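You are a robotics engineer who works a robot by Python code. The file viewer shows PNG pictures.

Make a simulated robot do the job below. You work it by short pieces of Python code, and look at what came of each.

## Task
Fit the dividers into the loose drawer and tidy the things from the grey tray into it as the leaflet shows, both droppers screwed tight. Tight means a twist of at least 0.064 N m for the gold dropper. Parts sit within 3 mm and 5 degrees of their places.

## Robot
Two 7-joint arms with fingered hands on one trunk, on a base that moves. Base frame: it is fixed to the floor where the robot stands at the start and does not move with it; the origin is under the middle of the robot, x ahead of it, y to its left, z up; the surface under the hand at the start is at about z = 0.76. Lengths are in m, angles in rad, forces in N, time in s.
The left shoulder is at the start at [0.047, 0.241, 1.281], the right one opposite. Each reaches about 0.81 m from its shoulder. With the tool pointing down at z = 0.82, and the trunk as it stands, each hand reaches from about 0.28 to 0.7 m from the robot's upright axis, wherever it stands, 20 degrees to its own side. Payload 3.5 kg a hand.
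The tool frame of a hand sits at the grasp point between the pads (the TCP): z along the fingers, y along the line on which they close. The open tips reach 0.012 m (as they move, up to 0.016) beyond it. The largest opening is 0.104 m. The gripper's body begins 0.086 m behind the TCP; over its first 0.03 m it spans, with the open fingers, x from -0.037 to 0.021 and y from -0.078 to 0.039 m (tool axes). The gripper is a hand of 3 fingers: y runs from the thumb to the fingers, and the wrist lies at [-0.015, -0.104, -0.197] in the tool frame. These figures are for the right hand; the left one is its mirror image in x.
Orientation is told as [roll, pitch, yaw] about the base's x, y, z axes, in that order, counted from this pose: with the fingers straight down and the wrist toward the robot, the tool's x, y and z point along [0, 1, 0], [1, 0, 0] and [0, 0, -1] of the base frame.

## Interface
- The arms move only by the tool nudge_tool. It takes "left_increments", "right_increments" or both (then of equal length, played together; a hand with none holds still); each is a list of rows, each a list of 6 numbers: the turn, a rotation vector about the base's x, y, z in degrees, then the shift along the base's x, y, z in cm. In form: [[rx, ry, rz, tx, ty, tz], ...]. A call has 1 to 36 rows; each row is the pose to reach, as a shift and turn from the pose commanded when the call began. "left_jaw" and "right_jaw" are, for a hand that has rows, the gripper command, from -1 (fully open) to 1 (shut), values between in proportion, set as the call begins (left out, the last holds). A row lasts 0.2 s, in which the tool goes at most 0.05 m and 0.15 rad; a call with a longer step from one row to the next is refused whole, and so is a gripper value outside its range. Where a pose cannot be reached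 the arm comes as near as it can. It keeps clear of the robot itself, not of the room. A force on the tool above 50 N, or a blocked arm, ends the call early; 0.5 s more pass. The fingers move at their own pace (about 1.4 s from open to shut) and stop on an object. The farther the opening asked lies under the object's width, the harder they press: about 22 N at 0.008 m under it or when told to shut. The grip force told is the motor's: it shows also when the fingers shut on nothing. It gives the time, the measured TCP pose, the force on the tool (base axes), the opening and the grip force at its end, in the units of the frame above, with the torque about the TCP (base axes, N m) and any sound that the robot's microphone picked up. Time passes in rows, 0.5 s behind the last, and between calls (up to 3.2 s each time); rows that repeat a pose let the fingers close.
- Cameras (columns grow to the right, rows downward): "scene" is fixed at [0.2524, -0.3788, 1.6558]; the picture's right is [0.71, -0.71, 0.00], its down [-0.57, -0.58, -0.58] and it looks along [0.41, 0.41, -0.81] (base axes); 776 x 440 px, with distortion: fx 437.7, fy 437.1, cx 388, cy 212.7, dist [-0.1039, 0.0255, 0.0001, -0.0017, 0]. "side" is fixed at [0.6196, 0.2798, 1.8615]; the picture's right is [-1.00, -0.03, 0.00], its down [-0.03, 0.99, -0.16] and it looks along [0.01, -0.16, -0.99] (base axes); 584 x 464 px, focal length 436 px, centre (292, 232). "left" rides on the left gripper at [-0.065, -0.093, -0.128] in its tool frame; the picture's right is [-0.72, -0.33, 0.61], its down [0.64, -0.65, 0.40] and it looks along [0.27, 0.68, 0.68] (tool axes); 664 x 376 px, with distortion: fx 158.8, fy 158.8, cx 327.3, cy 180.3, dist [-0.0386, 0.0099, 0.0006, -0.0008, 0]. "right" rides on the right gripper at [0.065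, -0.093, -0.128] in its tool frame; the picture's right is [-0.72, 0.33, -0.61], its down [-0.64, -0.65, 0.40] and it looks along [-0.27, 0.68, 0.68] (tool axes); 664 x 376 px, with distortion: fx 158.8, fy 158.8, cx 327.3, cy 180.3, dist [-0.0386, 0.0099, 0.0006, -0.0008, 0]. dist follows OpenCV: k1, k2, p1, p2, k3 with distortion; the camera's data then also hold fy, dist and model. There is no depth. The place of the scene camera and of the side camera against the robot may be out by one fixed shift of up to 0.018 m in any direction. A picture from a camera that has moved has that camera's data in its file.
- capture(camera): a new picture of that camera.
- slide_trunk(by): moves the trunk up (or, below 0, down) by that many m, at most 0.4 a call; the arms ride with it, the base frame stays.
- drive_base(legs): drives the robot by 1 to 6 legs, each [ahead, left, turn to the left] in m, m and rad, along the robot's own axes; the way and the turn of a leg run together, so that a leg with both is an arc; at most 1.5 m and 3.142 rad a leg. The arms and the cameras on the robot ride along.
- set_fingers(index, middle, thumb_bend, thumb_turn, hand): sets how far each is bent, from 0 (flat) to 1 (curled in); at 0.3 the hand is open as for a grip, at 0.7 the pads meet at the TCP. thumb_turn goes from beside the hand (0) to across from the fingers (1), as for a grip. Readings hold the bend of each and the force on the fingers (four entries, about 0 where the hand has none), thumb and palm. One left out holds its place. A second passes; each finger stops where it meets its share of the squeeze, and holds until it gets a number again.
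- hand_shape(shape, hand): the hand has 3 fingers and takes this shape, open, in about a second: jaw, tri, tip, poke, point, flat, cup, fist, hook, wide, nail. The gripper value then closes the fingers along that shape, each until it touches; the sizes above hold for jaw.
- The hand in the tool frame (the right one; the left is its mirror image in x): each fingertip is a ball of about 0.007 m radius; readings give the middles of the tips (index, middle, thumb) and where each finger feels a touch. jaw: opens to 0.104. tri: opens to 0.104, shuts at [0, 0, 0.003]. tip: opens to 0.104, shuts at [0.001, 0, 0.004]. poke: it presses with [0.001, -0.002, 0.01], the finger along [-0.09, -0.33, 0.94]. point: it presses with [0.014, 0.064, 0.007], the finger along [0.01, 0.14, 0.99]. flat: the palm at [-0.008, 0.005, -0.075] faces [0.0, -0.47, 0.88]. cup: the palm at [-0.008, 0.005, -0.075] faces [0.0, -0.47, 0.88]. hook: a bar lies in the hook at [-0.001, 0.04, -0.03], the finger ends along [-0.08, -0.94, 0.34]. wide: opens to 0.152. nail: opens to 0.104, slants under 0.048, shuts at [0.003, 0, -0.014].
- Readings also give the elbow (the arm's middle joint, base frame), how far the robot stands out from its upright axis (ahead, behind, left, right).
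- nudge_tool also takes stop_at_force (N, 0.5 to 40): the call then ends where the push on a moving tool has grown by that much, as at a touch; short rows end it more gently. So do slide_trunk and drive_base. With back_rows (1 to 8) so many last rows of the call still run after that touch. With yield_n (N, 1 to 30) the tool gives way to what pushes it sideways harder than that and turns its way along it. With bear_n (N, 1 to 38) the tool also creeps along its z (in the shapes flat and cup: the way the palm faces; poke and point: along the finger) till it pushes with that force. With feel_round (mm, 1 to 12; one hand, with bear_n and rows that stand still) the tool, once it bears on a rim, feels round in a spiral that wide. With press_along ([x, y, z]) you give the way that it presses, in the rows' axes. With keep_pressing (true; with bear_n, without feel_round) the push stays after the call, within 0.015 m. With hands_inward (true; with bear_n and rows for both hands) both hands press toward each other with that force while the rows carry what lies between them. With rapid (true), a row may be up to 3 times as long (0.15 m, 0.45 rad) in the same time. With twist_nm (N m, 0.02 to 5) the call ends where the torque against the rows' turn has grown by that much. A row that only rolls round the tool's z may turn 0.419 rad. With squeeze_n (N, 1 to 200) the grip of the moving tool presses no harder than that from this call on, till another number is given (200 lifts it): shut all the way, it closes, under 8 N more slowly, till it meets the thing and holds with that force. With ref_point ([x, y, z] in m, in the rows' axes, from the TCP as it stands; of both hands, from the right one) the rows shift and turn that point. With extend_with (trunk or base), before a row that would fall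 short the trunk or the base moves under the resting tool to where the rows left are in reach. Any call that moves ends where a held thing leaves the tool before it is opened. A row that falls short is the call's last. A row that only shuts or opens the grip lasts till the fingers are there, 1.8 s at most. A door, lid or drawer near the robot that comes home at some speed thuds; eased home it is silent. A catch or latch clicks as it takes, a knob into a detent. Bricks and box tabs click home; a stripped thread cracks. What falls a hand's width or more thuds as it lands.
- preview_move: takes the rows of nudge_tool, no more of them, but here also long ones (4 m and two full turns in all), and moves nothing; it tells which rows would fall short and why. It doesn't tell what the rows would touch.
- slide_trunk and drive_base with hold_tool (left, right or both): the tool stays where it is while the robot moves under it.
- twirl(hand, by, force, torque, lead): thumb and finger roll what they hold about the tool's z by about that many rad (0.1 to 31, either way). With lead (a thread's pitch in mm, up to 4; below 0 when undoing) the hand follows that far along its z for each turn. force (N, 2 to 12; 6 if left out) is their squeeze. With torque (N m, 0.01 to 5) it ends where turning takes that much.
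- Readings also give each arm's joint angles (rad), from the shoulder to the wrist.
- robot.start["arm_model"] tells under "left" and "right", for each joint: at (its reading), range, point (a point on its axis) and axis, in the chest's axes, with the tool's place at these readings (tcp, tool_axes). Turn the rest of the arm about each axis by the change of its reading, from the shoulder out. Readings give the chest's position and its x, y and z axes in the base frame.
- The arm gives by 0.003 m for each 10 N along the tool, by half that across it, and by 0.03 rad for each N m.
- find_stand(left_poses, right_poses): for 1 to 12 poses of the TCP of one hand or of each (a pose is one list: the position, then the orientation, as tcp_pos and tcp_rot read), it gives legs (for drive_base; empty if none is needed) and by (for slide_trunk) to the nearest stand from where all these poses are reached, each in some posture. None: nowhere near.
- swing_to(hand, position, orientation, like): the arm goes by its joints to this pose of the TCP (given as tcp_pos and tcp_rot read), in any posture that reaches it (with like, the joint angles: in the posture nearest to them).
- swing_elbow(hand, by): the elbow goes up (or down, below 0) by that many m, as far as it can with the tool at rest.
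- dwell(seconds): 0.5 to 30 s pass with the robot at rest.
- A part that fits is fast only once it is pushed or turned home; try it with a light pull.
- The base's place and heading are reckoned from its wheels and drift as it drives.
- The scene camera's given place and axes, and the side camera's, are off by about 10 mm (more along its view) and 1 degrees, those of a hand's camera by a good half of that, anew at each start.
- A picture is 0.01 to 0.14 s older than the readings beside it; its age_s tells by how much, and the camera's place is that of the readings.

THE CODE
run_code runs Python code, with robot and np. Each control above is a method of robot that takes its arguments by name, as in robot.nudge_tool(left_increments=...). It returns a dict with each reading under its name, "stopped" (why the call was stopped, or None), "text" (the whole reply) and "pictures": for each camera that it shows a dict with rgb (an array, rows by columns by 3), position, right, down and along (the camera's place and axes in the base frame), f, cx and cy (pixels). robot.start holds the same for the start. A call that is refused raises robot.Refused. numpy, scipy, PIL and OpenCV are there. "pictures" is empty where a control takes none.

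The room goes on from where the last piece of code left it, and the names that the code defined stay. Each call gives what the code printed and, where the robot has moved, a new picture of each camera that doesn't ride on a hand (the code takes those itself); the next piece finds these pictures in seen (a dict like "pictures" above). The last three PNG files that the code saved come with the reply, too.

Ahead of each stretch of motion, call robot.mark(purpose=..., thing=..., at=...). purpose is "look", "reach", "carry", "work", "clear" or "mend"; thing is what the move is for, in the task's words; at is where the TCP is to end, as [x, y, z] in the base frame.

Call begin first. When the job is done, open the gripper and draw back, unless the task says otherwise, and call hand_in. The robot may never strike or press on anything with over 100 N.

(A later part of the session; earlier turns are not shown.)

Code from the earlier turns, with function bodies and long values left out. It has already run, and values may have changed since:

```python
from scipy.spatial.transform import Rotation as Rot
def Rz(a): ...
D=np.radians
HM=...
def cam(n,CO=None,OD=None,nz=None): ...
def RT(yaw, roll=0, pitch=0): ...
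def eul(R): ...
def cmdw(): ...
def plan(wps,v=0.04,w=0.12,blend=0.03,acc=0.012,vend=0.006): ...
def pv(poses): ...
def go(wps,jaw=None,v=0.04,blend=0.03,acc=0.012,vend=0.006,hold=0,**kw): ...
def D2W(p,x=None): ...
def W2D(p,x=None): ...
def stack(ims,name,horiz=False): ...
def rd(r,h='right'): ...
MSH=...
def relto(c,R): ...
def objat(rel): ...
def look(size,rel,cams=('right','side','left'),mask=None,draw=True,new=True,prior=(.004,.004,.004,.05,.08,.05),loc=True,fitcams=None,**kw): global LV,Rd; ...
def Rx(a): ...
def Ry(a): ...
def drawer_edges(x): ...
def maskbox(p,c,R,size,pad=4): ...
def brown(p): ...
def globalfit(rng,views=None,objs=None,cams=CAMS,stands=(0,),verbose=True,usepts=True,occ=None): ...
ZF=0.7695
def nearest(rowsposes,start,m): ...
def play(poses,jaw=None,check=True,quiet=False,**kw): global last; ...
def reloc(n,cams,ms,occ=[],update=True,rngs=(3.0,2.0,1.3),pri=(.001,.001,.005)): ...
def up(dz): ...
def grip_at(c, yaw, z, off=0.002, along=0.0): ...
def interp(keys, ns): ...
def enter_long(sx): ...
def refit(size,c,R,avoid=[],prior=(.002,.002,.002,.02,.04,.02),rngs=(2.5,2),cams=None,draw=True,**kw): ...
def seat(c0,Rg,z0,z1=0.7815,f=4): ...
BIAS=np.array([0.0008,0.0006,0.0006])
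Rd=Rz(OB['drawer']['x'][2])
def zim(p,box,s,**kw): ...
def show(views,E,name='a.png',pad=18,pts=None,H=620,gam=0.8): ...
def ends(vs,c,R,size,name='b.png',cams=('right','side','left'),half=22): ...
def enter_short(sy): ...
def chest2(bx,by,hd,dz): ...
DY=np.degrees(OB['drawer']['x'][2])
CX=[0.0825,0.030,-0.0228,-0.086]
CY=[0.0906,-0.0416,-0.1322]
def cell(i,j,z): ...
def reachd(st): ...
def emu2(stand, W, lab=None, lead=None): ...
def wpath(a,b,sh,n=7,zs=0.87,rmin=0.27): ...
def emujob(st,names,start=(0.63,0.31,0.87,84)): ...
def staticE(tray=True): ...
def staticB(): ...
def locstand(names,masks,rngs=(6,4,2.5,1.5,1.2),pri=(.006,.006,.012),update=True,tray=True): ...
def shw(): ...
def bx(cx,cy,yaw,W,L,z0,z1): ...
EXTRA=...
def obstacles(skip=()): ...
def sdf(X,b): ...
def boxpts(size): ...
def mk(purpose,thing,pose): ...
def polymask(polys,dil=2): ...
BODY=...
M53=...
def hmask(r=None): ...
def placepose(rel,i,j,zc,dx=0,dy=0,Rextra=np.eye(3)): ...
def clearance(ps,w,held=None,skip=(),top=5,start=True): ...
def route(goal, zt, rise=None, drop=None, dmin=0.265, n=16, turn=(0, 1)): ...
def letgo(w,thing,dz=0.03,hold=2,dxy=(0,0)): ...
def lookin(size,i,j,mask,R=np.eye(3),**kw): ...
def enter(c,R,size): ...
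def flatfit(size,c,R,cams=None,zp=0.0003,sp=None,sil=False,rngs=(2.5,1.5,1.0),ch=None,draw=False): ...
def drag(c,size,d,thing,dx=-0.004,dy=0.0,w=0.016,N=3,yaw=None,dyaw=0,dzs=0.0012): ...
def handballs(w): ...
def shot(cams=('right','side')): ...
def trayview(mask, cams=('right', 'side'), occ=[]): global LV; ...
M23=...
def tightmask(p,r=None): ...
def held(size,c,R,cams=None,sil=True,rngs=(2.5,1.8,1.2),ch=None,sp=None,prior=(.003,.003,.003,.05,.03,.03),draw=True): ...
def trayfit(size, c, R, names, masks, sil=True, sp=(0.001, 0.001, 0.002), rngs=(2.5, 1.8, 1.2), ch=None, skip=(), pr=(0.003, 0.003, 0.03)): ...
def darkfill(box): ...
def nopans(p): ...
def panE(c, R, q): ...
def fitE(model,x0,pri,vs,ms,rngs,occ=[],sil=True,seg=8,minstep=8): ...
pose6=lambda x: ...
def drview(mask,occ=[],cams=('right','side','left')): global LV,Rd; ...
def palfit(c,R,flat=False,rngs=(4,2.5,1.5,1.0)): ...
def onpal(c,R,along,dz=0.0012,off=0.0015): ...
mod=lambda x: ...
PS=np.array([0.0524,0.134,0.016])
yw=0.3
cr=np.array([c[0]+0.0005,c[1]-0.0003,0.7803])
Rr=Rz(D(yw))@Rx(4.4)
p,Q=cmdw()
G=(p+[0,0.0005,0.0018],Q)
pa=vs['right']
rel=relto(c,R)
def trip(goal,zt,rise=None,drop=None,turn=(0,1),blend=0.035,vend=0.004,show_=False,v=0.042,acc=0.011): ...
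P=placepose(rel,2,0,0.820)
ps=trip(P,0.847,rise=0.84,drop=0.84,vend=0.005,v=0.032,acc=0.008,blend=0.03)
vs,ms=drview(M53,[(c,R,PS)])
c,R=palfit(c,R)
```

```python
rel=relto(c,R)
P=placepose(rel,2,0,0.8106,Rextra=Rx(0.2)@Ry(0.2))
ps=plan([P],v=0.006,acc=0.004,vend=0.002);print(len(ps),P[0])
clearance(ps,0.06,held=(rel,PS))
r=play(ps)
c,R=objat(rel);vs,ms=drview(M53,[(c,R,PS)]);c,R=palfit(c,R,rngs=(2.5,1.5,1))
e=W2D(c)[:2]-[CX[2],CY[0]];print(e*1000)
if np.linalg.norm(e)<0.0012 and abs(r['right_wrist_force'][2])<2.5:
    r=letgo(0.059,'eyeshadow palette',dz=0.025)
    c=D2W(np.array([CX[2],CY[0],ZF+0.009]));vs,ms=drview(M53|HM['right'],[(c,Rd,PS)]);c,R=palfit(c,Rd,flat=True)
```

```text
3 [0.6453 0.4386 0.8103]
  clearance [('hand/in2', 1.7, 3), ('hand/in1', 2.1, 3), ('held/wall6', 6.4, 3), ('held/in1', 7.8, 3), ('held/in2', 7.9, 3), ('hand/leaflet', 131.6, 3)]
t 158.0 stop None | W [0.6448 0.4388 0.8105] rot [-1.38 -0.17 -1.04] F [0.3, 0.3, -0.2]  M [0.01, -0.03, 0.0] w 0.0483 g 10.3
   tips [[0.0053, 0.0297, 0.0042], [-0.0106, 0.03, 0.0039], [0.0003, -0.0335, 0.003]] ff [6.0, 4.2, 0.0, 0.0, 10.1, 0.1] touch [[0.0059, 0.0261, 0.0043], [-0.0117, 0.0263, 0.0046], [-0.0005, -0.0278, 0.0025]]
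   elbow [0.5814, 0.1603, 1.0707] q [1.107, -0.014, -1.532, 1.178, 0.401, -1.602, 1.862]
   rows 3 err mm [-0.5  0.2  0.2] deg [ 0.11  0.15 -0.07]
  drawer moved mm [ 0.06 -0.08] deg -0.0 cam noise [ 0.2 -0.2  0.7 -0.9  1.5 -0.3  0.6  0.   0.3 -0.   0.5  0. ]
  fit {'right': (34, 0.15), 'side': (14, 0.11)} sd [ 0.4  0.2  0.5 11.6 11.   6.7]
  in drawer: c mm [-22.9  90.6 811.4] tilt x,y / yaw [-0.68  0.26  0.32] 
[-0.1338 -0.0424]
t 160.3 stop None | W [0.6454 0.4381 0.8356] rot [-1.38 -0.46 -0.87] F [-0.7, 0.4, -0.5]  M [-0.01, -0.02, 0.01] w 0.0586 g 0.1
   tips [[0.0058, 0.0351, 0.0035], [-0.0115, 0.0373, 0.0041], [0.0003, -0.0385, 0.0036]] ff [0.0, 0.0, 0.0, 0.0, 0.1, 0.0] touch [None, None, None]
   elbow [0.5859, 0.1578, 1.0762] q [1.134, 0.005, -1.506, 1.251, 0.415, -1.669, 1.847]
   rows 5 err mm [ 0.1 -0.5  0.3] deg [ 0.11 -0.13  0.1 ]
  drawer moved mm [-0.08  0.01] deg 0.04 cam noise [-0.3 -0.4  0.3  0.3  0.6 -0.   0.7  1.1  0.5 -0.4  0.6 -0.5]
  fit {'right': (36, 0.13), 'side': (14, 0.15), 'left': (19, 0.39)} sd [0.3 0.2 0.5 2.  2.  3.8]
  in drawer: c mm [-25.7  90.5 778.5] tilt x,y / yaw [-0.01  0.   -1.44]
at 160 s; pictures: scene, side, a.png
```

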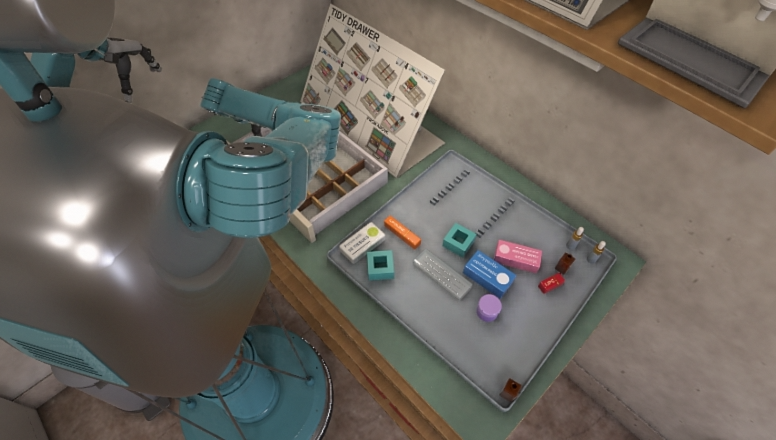

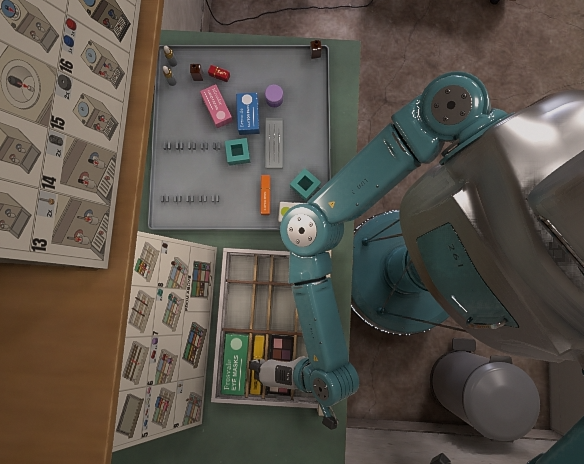

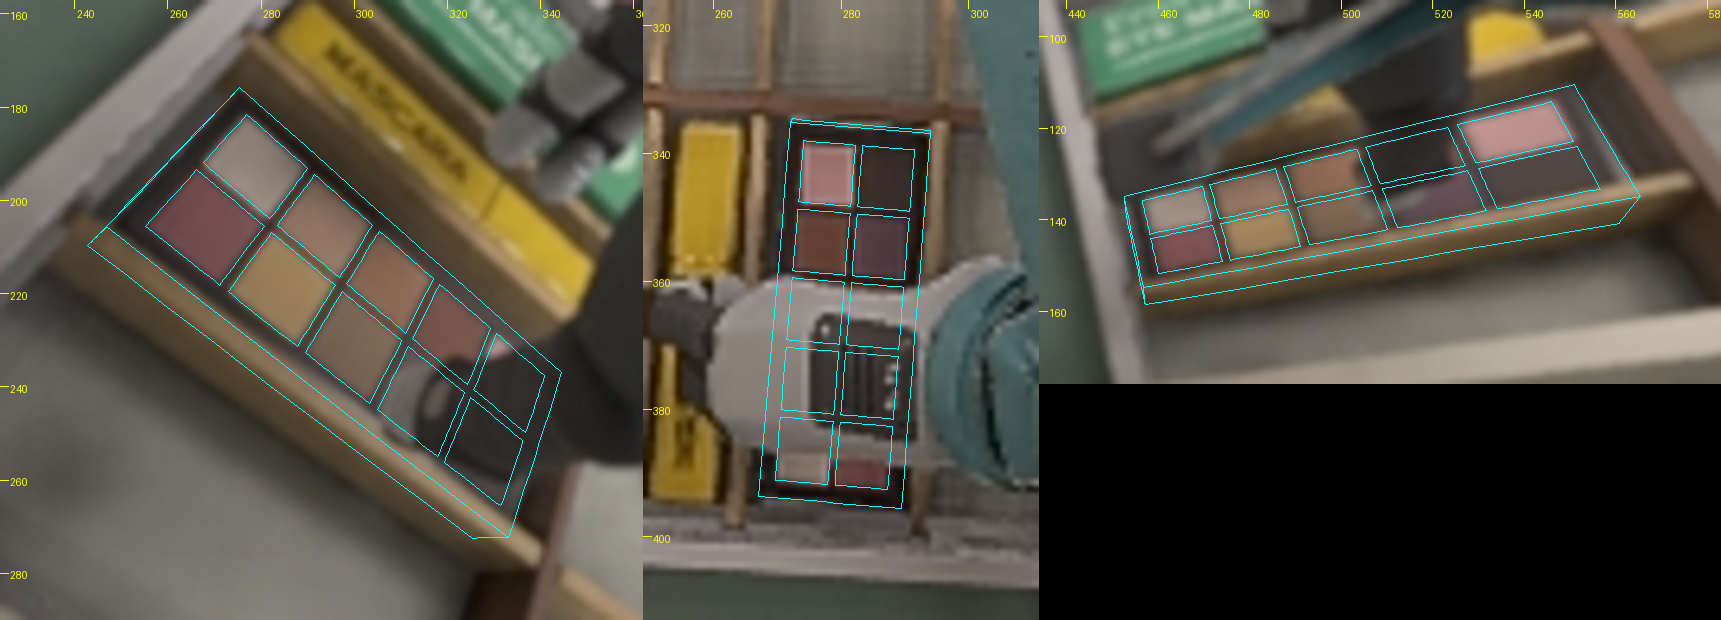

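```python
def drag(c,top,d,thing,dx=0.0,dy=0.0,w=0.012,N=3,yaw=None,dyaw=0,dzs=0.0008):
    Q=RT(DY if yaw is None else yaw);p=np.r_[c[:2]+(Rd@[dx,dy,0])[:2],top+0.0125+dzs]-BIAS*[0,0,0.5]
    p0,_=cmdw();ps=plan([(np.r_[p[:2],max(p[2]+0.012,min(p0[2],p[2]+0.03))],Q),(p,Q)],v=0.012,blend=0.012,acc=0.005,vend=0.002)
    clearance(ps[2:],w);mk('mend',thing,(p,Q))
    r=play(ps,jaw=w)
    p,Q=cmdw();dd=Rd@[d[0],d[1],0];Q2=Rz(D(dyaw))@Q
    return play([(p,Q)]*3+[(p+dd/2,Rz(D(dyaw/2))@Q),(p+dd,Q2)],bear_n=N)
r=drag(c,0.7865,(0.0043,0),'eyeshadow palette',dx=-0.001,dy=0.002,dyaw=1.8)
vs,ms=drview(MSH|M23,[(c,R,PS)]);c,R=palfit(c+Rd@[0.002,0,0],R,flat=True)
```

```text
clearance [('hand/in2', 5.2, 4), ('hand/in1', 8.4, 4), ('hand/in6', 20.1, 4), ('hand/in0', 37.0, 4), ('hand/in5', 38.0, 4), ('hand/leaflet', 138.6, 4)]
t 162.0 stop None | W [0.6417 0.4416 0.801 ] rot [-0.46 -0.17 -1.33] F [-0.2, 0.9, 0.3]  M [-0.02, 0.01, -0.05] w 0.0134 g 0.1
   tips [[0.0051, 0.0099, 0.003], [-0.011, 0.0118, 0.0028], [0.0001, -0.0117, 0.0021]] ff [0.1, 0.0, 0.0, 0.0, 0.0, 0.0] touch [None, None, None]
   elbow [0.5739, 0.1631, 1.0657] q [1.094, -0.026, -1.548, 1.157, 0.394, -1.576, 1.888]
   rows 6 err mm [0.9 0.  1.5] deg [-0.46 -0.16  0.11]
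t 163.4 stop None | W [0.6446 0.443  0.7976] rot [-0.06  0.17  0.45] F [-1.7, -0.9, 1.4]  M [0.01, 0.06, 0.02] w 0.0128 g 0.1
   tips [[0.0061, 0.0123, 0.0042], [-0.0113, 0.0138, 0.0043], [0.0001, -0.0139, 0.0027]] ff [0.0, 0.3, 0.0, 0.0, 2.4, 0.0] touch [None, None, [0.0041, -0.0171, 0.0125]]
   elbow [0.5763, 0.1601, 1.0627] q [1.094, -0.01, -1.548, 1.166, 0.393, -1.545, 1.862]
   rows 5 err mm [-0.5  1.4 -1.9] deg [-0.06  0.17  0.09]
  drawer moved mm [0.04 0.06] deg -0.05 cam noise [-0.9 -0.4  0.3 -0.1  0.4 -1.3  0.8  1.1  0.7 -0.4  0.7 -0.5]
  fit {'right': (28, 0.2), 'side': (12, 0.12), 'left': (2, 0.31)} sd [0.3 0.2 0.5 2.  2.  4.9]
  in drawer: c mm [-25.6  90.7 778.1] tilt x,y / yaw [-0.    0.   -2.12]
at 163 s; pictures: scene, side, a.png
```

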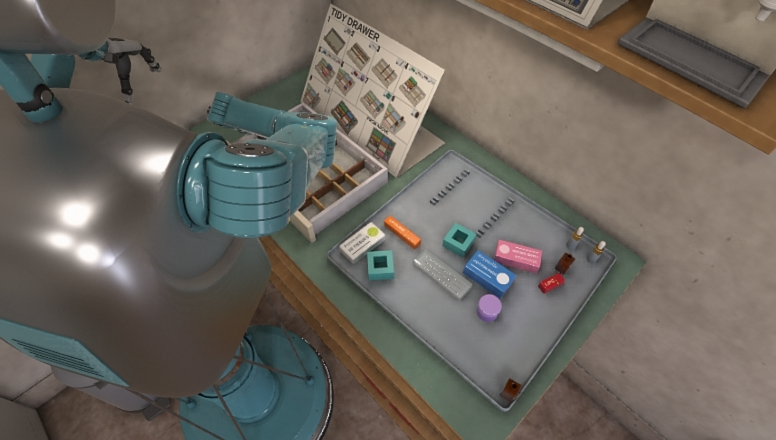

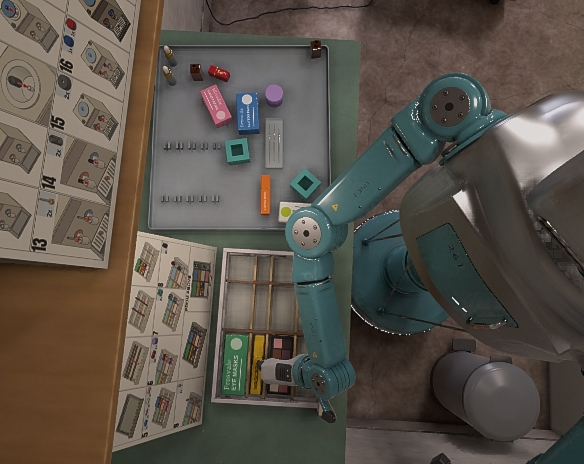

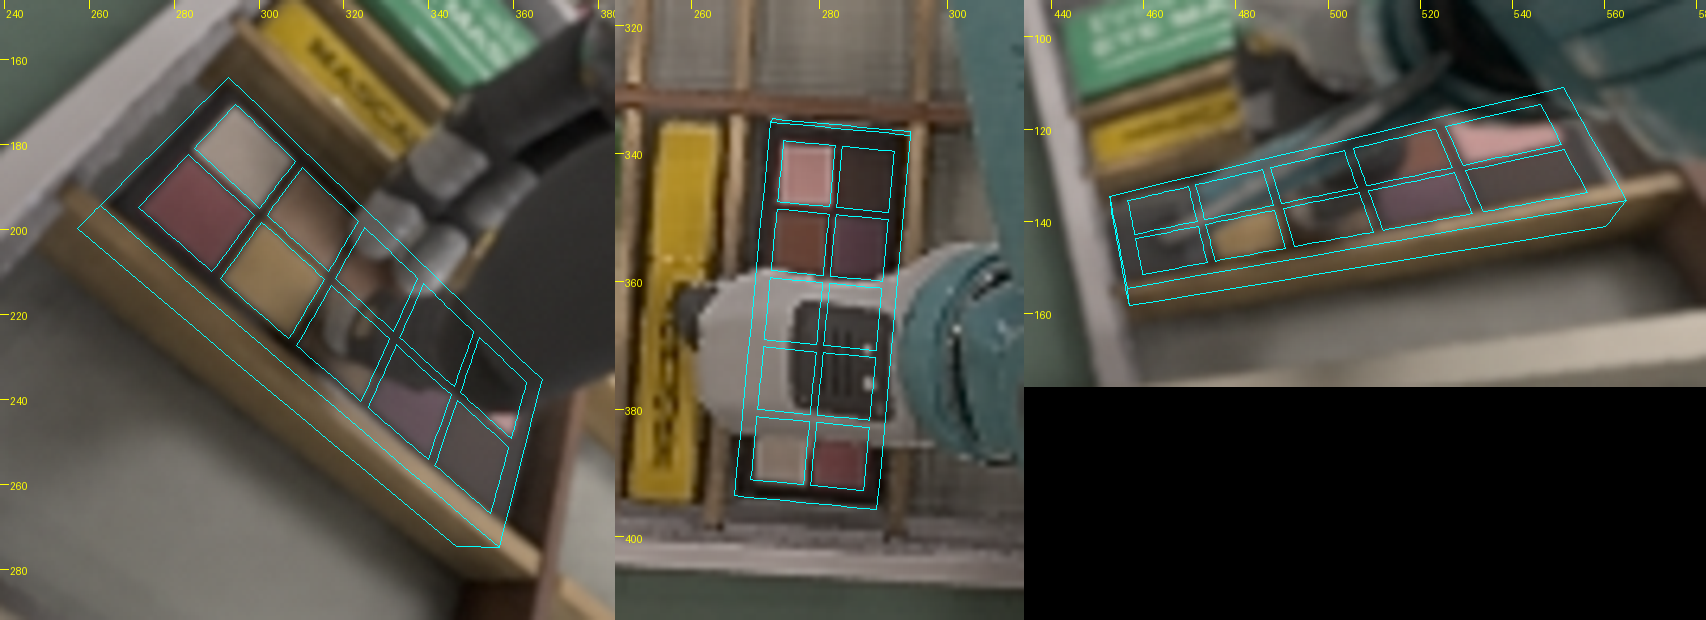

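```python
def slide(d,N=4,dyaw=0,pre=1):
    p,Q=cmdw();dd=Rd@[d[0],d[1],0]
    return play([(p,Q)]*pre+[(p+dd/2,Rz(D(dyaw/2))@Q),(p+dd,Rz(D(dyaw))@Q)],bear_n=N)
r=slide((0.0035,0),N=4.5,dyaw=1.5)
vs,ms=drview(MSH|M23,[(c,R,PS)]);c,R=palfit(c+Rd@[0.0015,0,0],R,flat=True)
```

```text
t 164.5 stop None | W [0.6482 0.4423 0.7983] rot [-0.23  0.    1.94] F [-1.8, 0.3, 4.6]  M [0.0, 0.02, 0.01] w 0.0111 g 0.1
   tips [[0.0061, 0.0123, 0.0042], [-0.0108, 0.0119, 0.0043], [0.0001, -0.0139, 0.0027]] ff [0.1, 1.8, 0.0, 0.1, 3.6, 0.0] touch [None, [-0.0121, 0.027, 0.0029], [0.0034, -0.0181, 0.0131]]
   elbow [0.5809, 0.1554, 1.0642] q [1.1, 0.0, -1.552, 1.169, 0.391, -1.527, 1.84]
   rows 3 err mm [ 0.1 -0.6  0.7] deg [-0.17 -0.18 -0.01]
  drawer moved mm [0.03 0.03] deg -0.02 cam noise [-0.6 -0.6  0.3 -0.4  1.  -1.3 -0.1  1.2  0.  -0.4 -0.1 -0.5]
  fit {'right': (31, 0.28), 'side': (9, 0.15), 'left': (7, 0.26)} sd [0.3 0.2 0.5 2.  2.  4.1]
  in drawer: c mm [-25.6  90.6 777.8] tilt x,y / yaw [ 0.01 -0.01 -2.41]
at 165 s; pictures: scene, side, a.png
```

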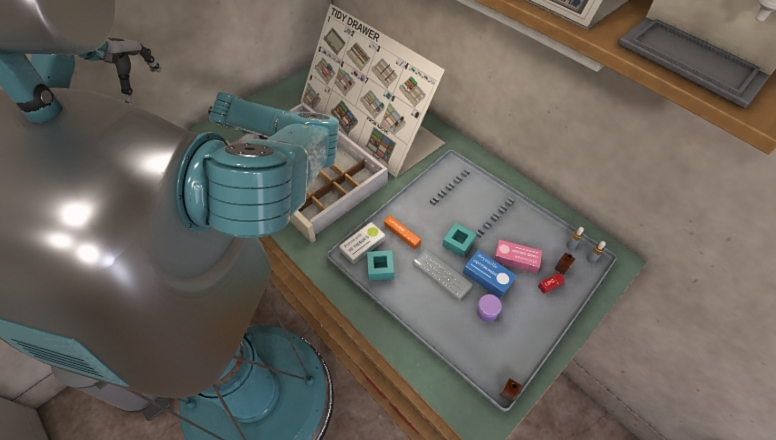

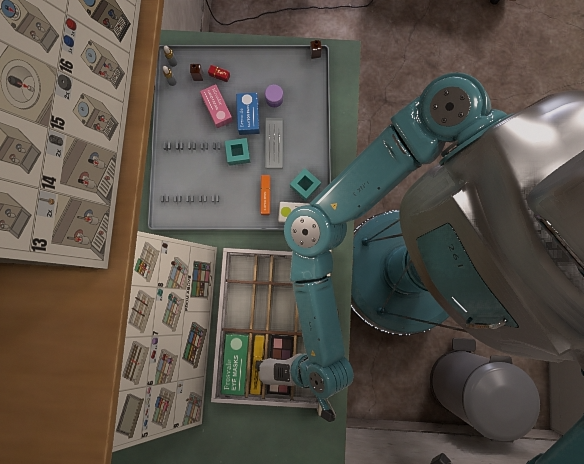

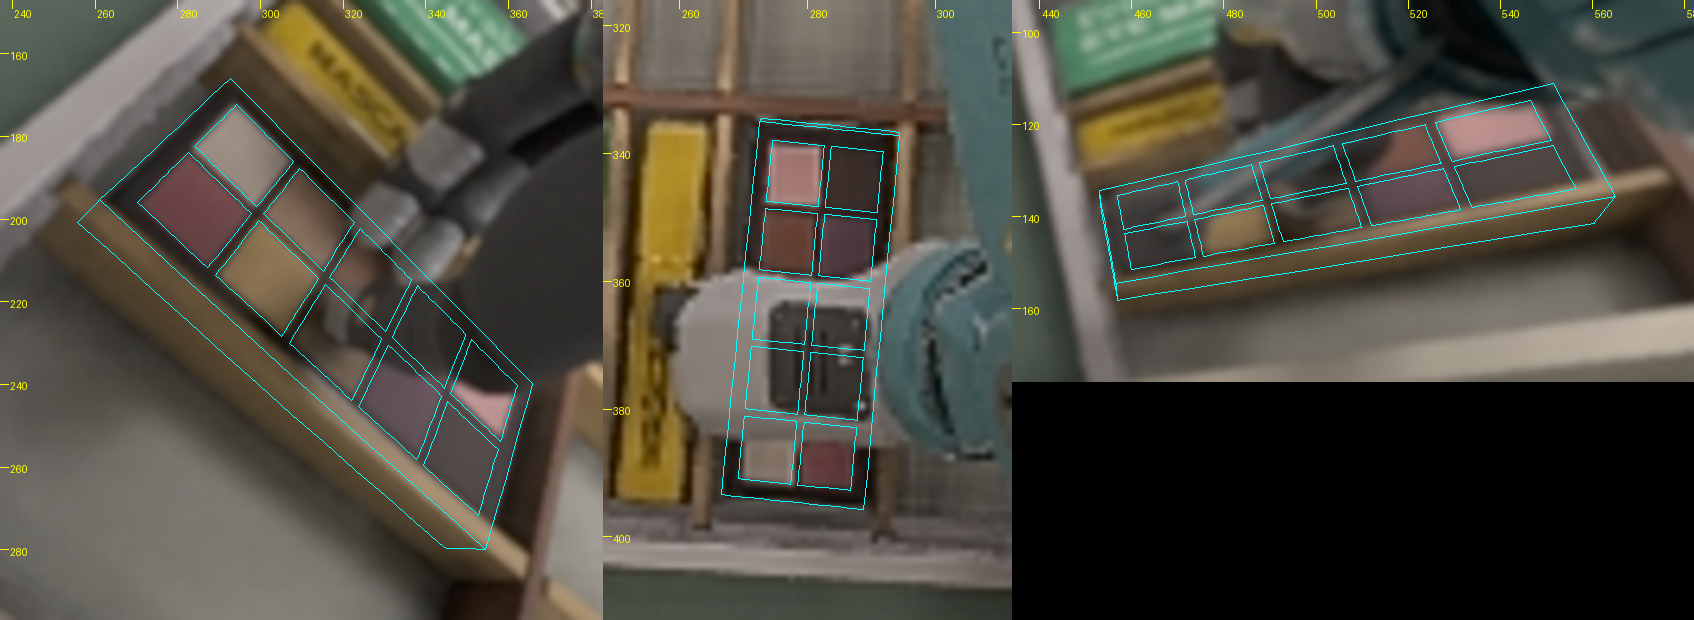

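```python
c,R=palfit(c,R,flat=True,rngs=(1.5,1))
tgt=c+Rd@[0.0,-0.012,0]
Q=RT(DY);p=np.r_[tgt[:2]-(Q@[0.001,-0.002,0])[:2],0.815]
mk('mend','eyeshadow palette',(np.r_[p[:2],0.7965],Q))
p0,Q0=cmdw()
r=go([(p0+[-0.001,0,0.009],Q0),(p,Q)],v=0.012,acc=0.006,vend=0.005,blend=0.008)
r=robot.hand_shape(shape='poke',hand='right');last=r;rd(r)
n=shot(('right','left'))
stack([zim(cam(n+'r'),(240,120,440,300),4,gam=0.7),zim(cam(n+'l'),(420,40,620,180),4,gam=0.7)],'a.png',True)
```

```text
fit {'right': (31, 0.28), 'side': (9, 0.14), 'left': (7, 0.25)} sd [0.3 0.2 0.5 2.  2.  4. ]
  in drawer: c mm [-25.6  90.6 777.8] tilt x,y / yaw [ 0.02 -0.01 -2.43] 
t 165.7 stop None | W [0.6444 0.4271 0.813 ] rot [ 0.06 -0.11 -1.33] F [-0.1, -1.0, -0.6]  M [0.01, -0.02, 0.02] w 0.0131 g 0.0
   tips [[0.0061, 0.0123, 0.0042], [-0.0116, 0.013, 0.0047], [0.0002, -0.0131, 0.0036]] ff [0.1, 0.0, 0.1, 0.1, 0.1, 0.1] touch [None, None, None]
   elbow [0.5893, 0.1454, 1.0629] q [1.098, 0.047, -1.529, 1.286, 0.391, -1.63, 1.894]
   rows 4 err mm [ 0.7  0.4 -2. ] deg [ 0.05 -0.12  0.11]
t 167.3 stop None | W [0.6444 0.4267 0.8133] rot [-0.06  0.   -1.33] F [0.5, -0.4, 0.8]  M [0.04, 0.01, 0.02] w 0.0 g 0.0
   tips [[-0.0007, 0.0144, 0.0063], [-0.0088, -0.0035, -0.0408], [0.0347, 0.0402, -0.03]] ff [0.0, 0.1, 0.0, 0.0, 0.1, 0.1] touch [None, None, None]
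   elbow [0.5893, 0.1454, 1.0629] q [1.098, 0.049, -1.527, 1.288, 0.393, -1.632, 1.894]
at 167 s; pictures: scene, side, a.png
```

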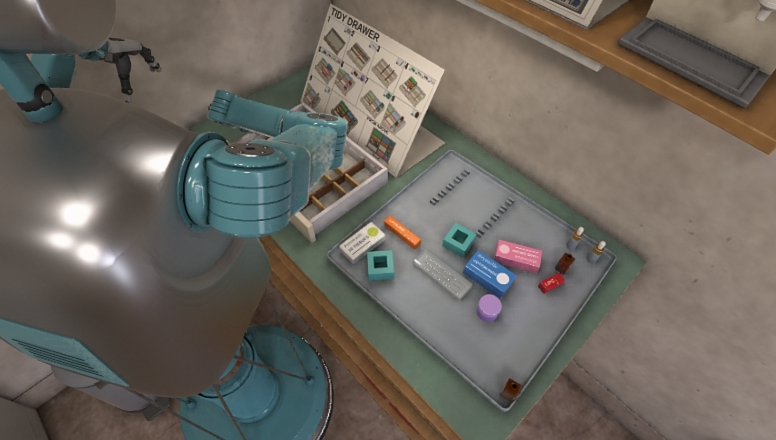

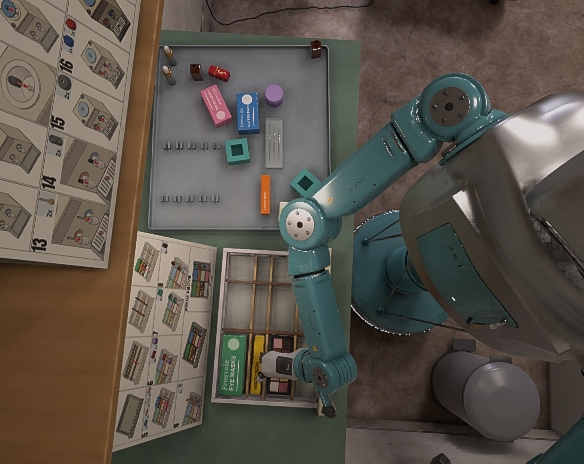

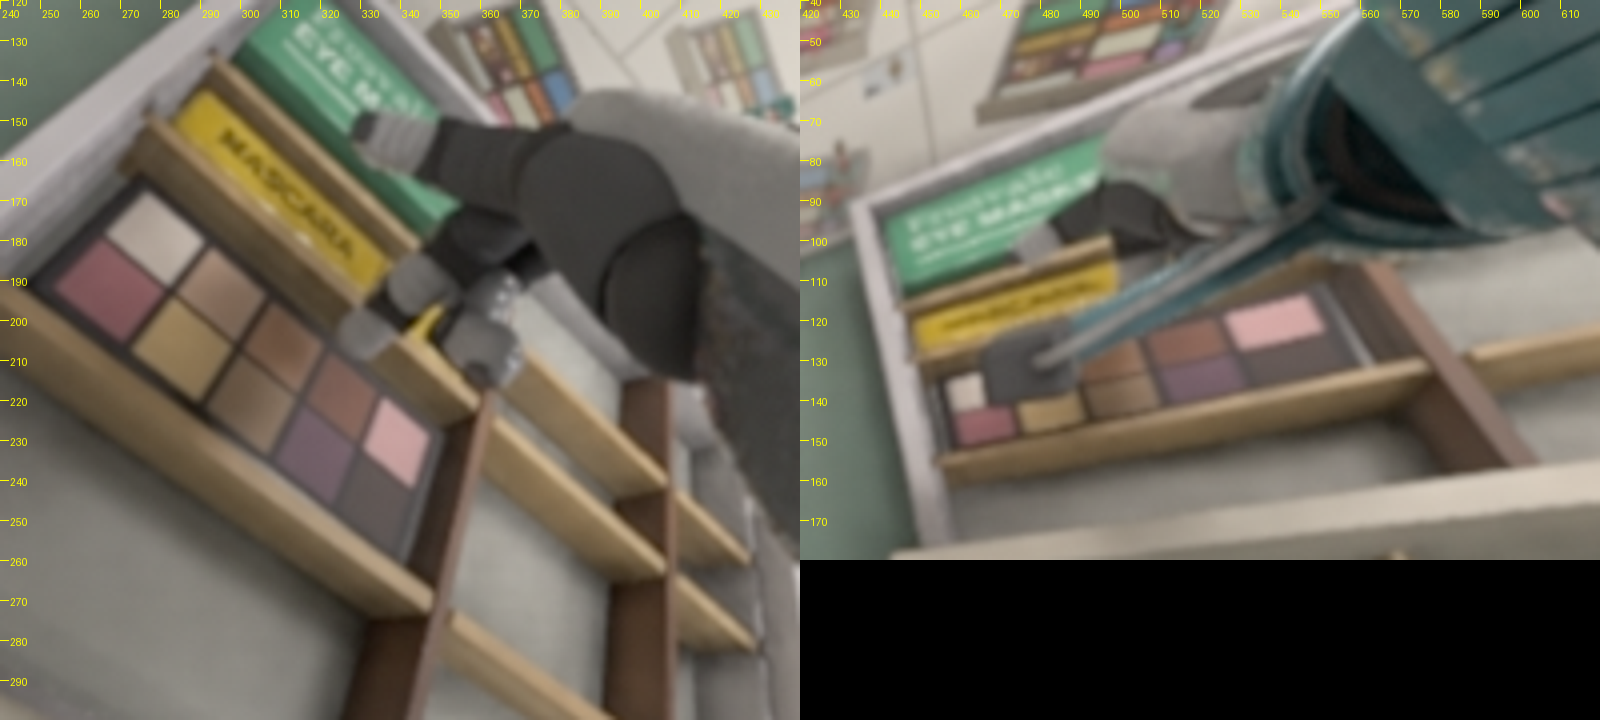

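```python
vs,ms=drview(polymask([BODY,[(322,200),(335,183),(352,168),(328,158),(328,146),(380,146),(420,170),(420,220),(395,216),(386,195),(378,188),(370,215),(360,220),(345,207),(330,213)]]),[(c,R,PS)]);MPK=ms['right']
c,R=palfit(c,R,flat=True,rngs=(2,1.5,1))
p,Q=cmdw();G=(p+Rd@[-0.0165,0,0],Q);G[0][2]=0.8025
r=go([G],v=0.01,acc=0.006,vend=0.003)
```

```text
drawer moved mm [ 0.03 -0.02] deg 0.04 cam noise [-0.2 -1.  -0.1 -0.   0.7 -0.5 -0.2  1.3  0.  -0.5 -0.2 -0.6]
  fit {'right': (54, 0.11), 'side': (14, 0.21), 'left': (9, 0.2)} sd [0.3 0.1 0.4 1.9 2.  3.4]
  in drawer: c mm [-25.3  90.7 777.9] tilt x,y / yaw [ 0.02 -0.01 -1.58] 
t 168.6 stop None | W [0.6282 0.4262 0.7986] rot [-0.06 -0.11 -1.33] F [0.6, -0.1, 0.1]  M [-0.02, 0.0, -0.04] w 0.0 g 0.0
   tips [[-0.0007, 0.0144, 0.0063], [-0.0093, -0.0038, -0.0467], [0.0347, 0.0402, -0.03]] ff [0.3, 0.0, 0.0, 0.0, 0.0, 0.0] touch [[0.0033, 0.0173, 0.0137], None, None]
   elbow [0.577, 0.1445, 1.0547] q [1.065, 0.026, -1.543, 1.281, 0.367, -1.635, 1.923]
   rows 4 err mm [ 1.  -0.9 -3.9] deg [-0.06 -0.11  0.11]
at 169 s; pictures: scene, side, a.png
```

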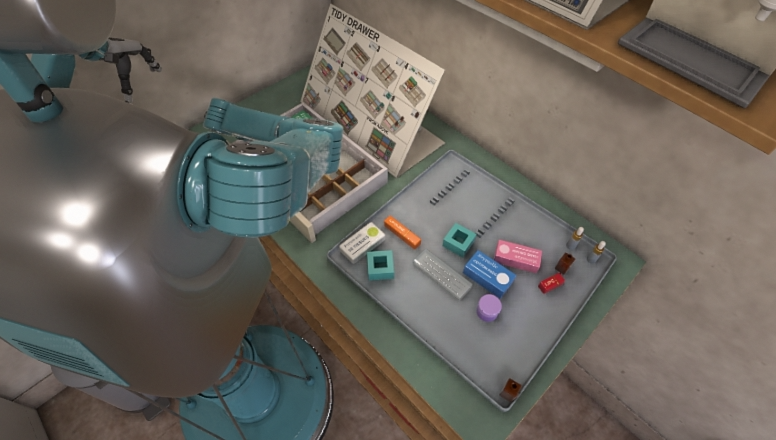

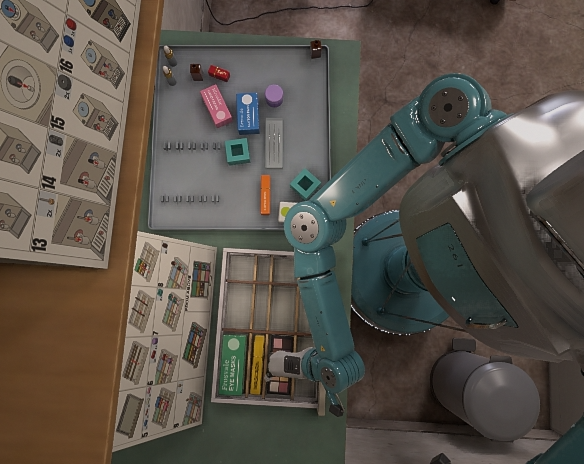

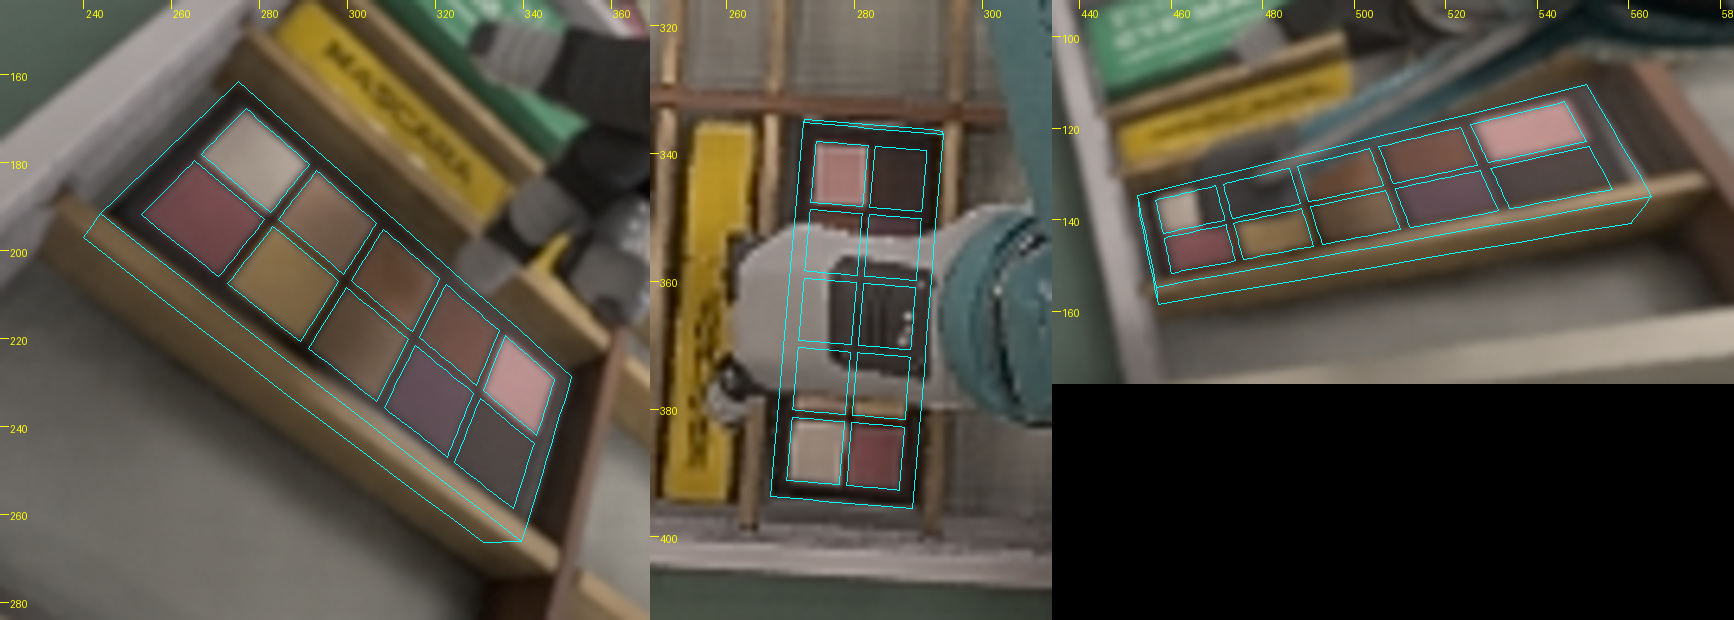

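```python
r=slide((0.0042,0),N=6,pre=2)
vs,ms=drview(MPK,[(c,R,PS)]);c,R=palfit(c+Rd@[0.001,0,0],R,flat=True)
```

```text
t 169.9 stop None | W [0.6319 0.4253 0.7993] rot [ 0.06 -0.34 -1.33] F [0.1, 0.4, 4.0]  M [0.0, -0.09, -0.02] w 0.0 g 0.0
   tips [[0.0008, 0.0093, 0.0052], [-0.0093, -0.0038, -0.0467], [0.0346, 0.0394, -0.0297]] ff [4.8, 0.0, 0.1, 0.1, 0.0, 0.0] touch [[0.003, 0.0137, 0.0131], None, None]
   elbow [0.5809, 0.1427, 1.0545] q [1.063, 0.028, -1.543, 1.274, 0.36, -1.627, 1.92]
   rows 4 err mm [ 0.5 -1.7 -3.2] deg [ 0.05 -0.35  0.11]
  drawer moved mm [ 0.03 -0.03] deg 0.0 cam noise [ 0.3 -0.4  0.  -0.4  1.3  0.1 -0.1  1.3  0.1 -0.4 -0.1 -0.5]
  fit {'right': (42, 0.17), 'side': (17, 0.32), 'left': (2, 0.26)} sd [0.3 0.2 0.4 1.9 2.  3.5]
  in drawer: c mm [-25.2  90.9 778.3] tilt x,y / yaw [ 0.03 -0.02 -1.79]
at 170 s; pictures: scene, side, a.png
```

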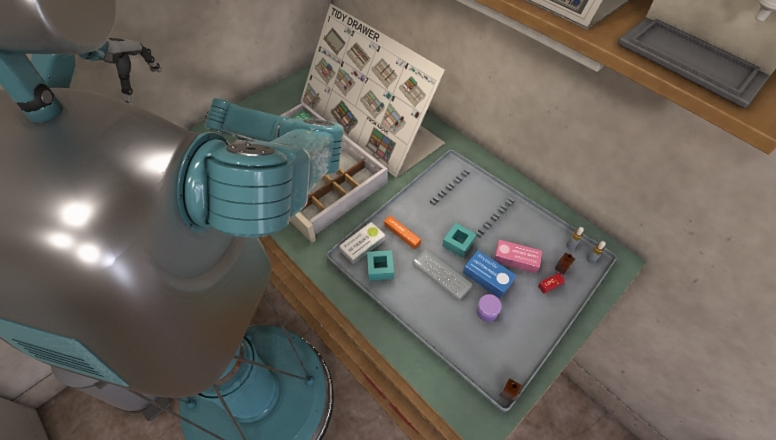

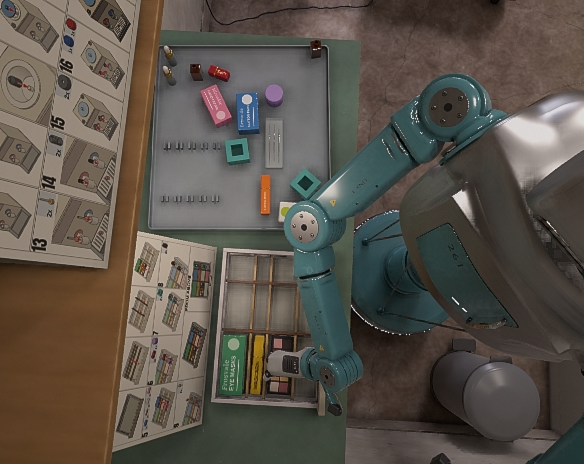

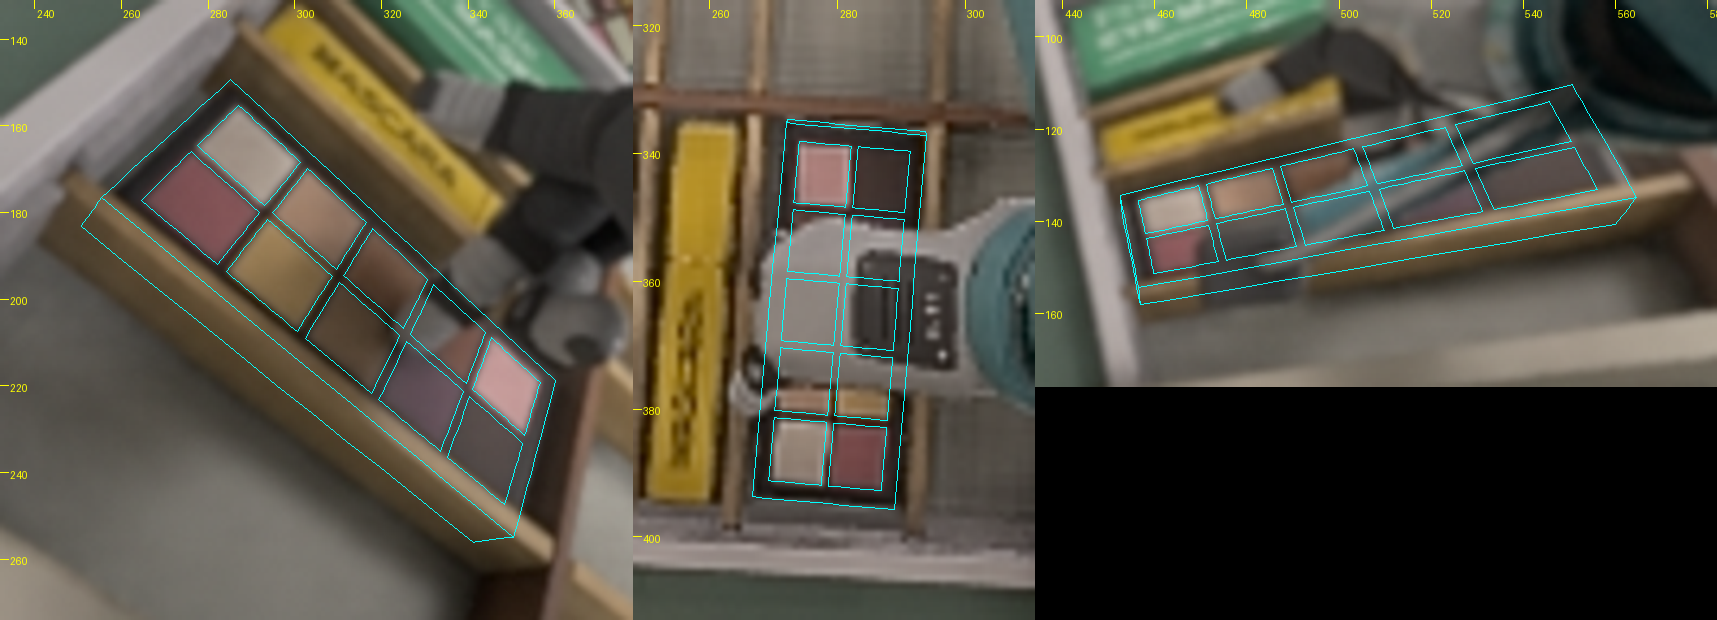

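```python
r=slide((0.005,0),N=6,pre=0)
vs,ms=drview(MPK,[(c,R,PS)]);c,R=palfit(c+Rd@[0.001,0,0],R,flat=True)
```

```text
t 170.8 stop None | W [0.6351 0.4251 0.7961] rot [ 0.06 -0.23 -1.33] F [0.5, -0.5, 2.4]  M [0.02, 0.03, -0.02] w 0.0 g 0.1
   tips [[0.0041, -0.0013, 0.0016], [-0.0093, -0.0038, -0.0467], [0.0374, 0.0396, -0.0297]] ff [2.4, 0.0, 0.0, 0.0, 0.0, 0.0] touch [[0.005, 0.0, 0.0097], None, None]
   elbow [0.5817, 0.1491, 1.0549] q [1.063, 0.031, -1.541, 1.26, 0.361, -1.611, 1.911]
   rows 2 err mm [-1.8 -0.1 -3.2] deg [0.   0.11 0.  ]
  drawer moved mm [-0.07  0.07] deg -0.05 cam noise [-0.3 -1.4  0.8  0.6  0.5 -0.5 -0.1  1.3  0.  -0.5 -0.1 -0.6]
  fit {'right': (45, 0.17), 'side': (16, 0.22), 'left': (2, 0.21)} sd [0.3 0.1 0.4 1.9 2.  3.4]
  in drawer: c mm [-26.   90.9 778.3] tilt x,y / yaw [ 0.03 -0.02 -1.66]
at 171 s; pictures: scene, side, a.png
```

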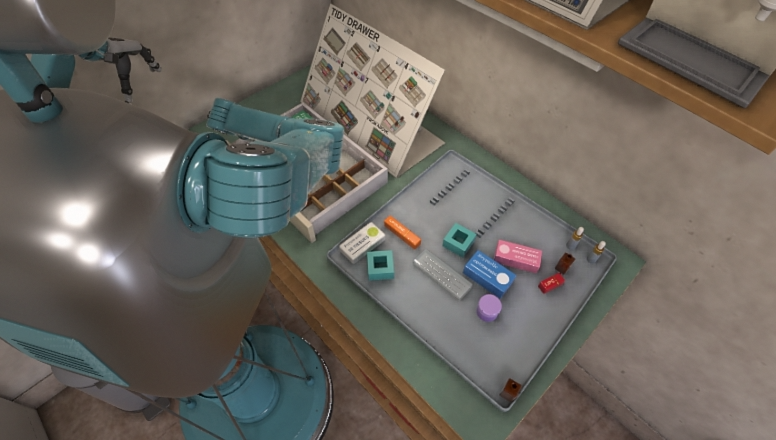

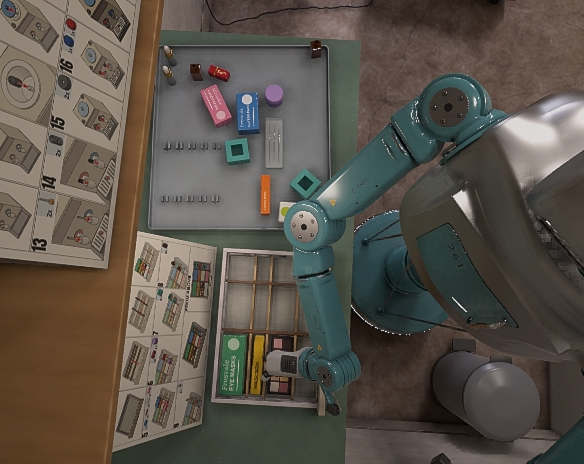

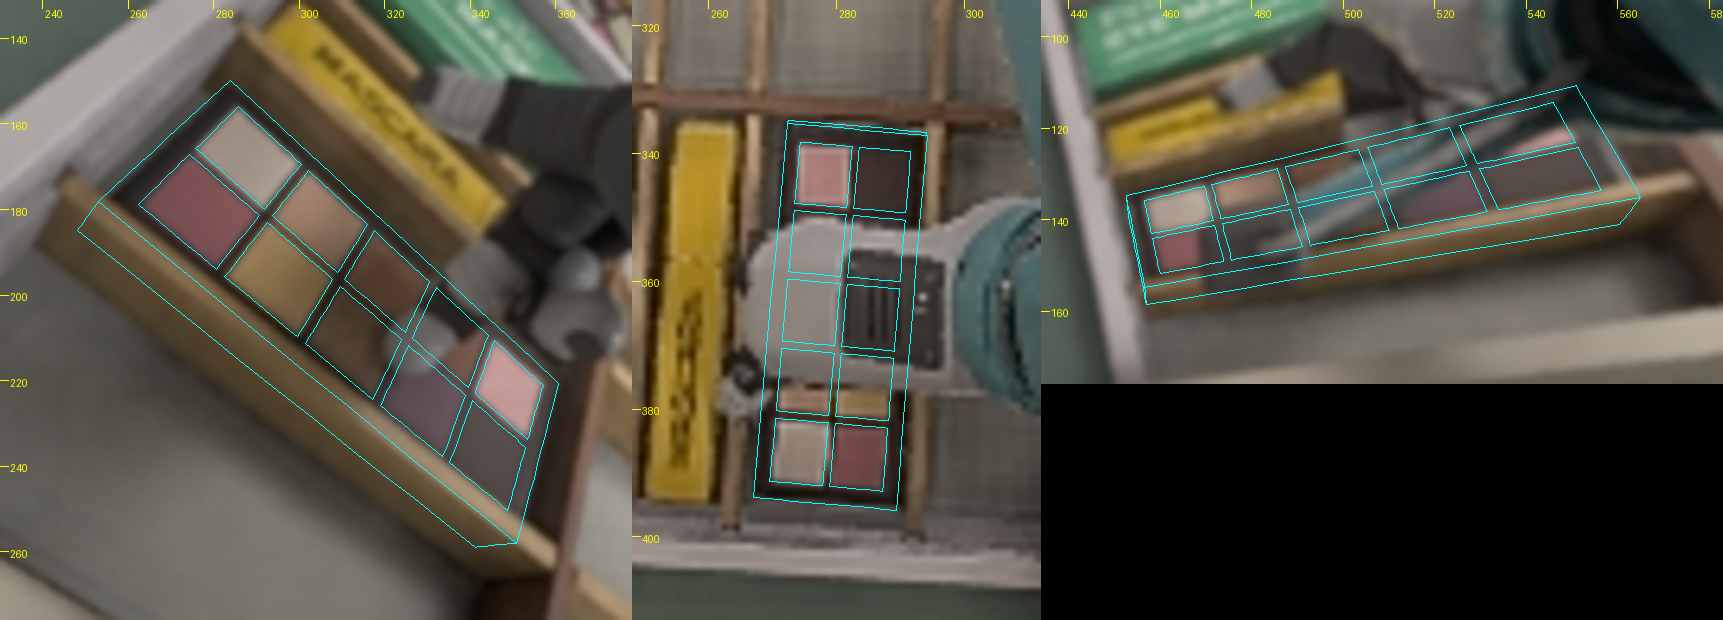

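```python
r=slide((0.0045,0),N=6,pre=1)
MPK=MPK|polymask([[(318,208),(335,195),(345,205),(326,221)]])
vs,ms=drview(MPK,[(c,R,PS)]);c,R=palfit(c+Rd@[0.0015,0,0],R,flat=True)
```

```text
t 171.9 stop None | W [0.6378 0.4251 0.7945] rot [-0.   -0.06 -1.27] F [0.9, -0.2, 4.6]  M [0.03, 0.03, 0.02] w 0.0 g 0.2
   tips [[0.0041, -0.0058, 0.0004], [-0.0093, -0.0038, -0.0467], [0.0374, 0.0396, -0.0297]] ff [5.3, 0.1, 0.0, 0.0, 0.0, 0.0] touch [[0.0067, -0.0049, 0.0087], None, None]
   elbow [0.5817, 0.1443, 1.0574] q [1.063, 0.033, -1.539, 1.25, 0.361, -1.6, 1.906]
   rows 3 err mm [-1.8  0.1 -1.6] deg [-0.05  0.17  0.06]
  drawer moved mm [ 0.1  -0.02] deg -0.01 cam noise [ 0.2 -0.1  0.3 -0.7  0.7 -1.7 -0.   1.2  0.  -0.4 -0.1 -0.5]
  fit {'right': (46, 0.14), 'side': (17, 0.29), 'left': (2, 0.28)} sd [0.3 0.1 0.4 1.9 2.  3.4]
  in drawer: c mm [-25.9  91.  778.4] tilt x,y / yaw [ 0.04 -0.02 -1.6 ]
at 172 s; pictures: scene, side, a.png
```

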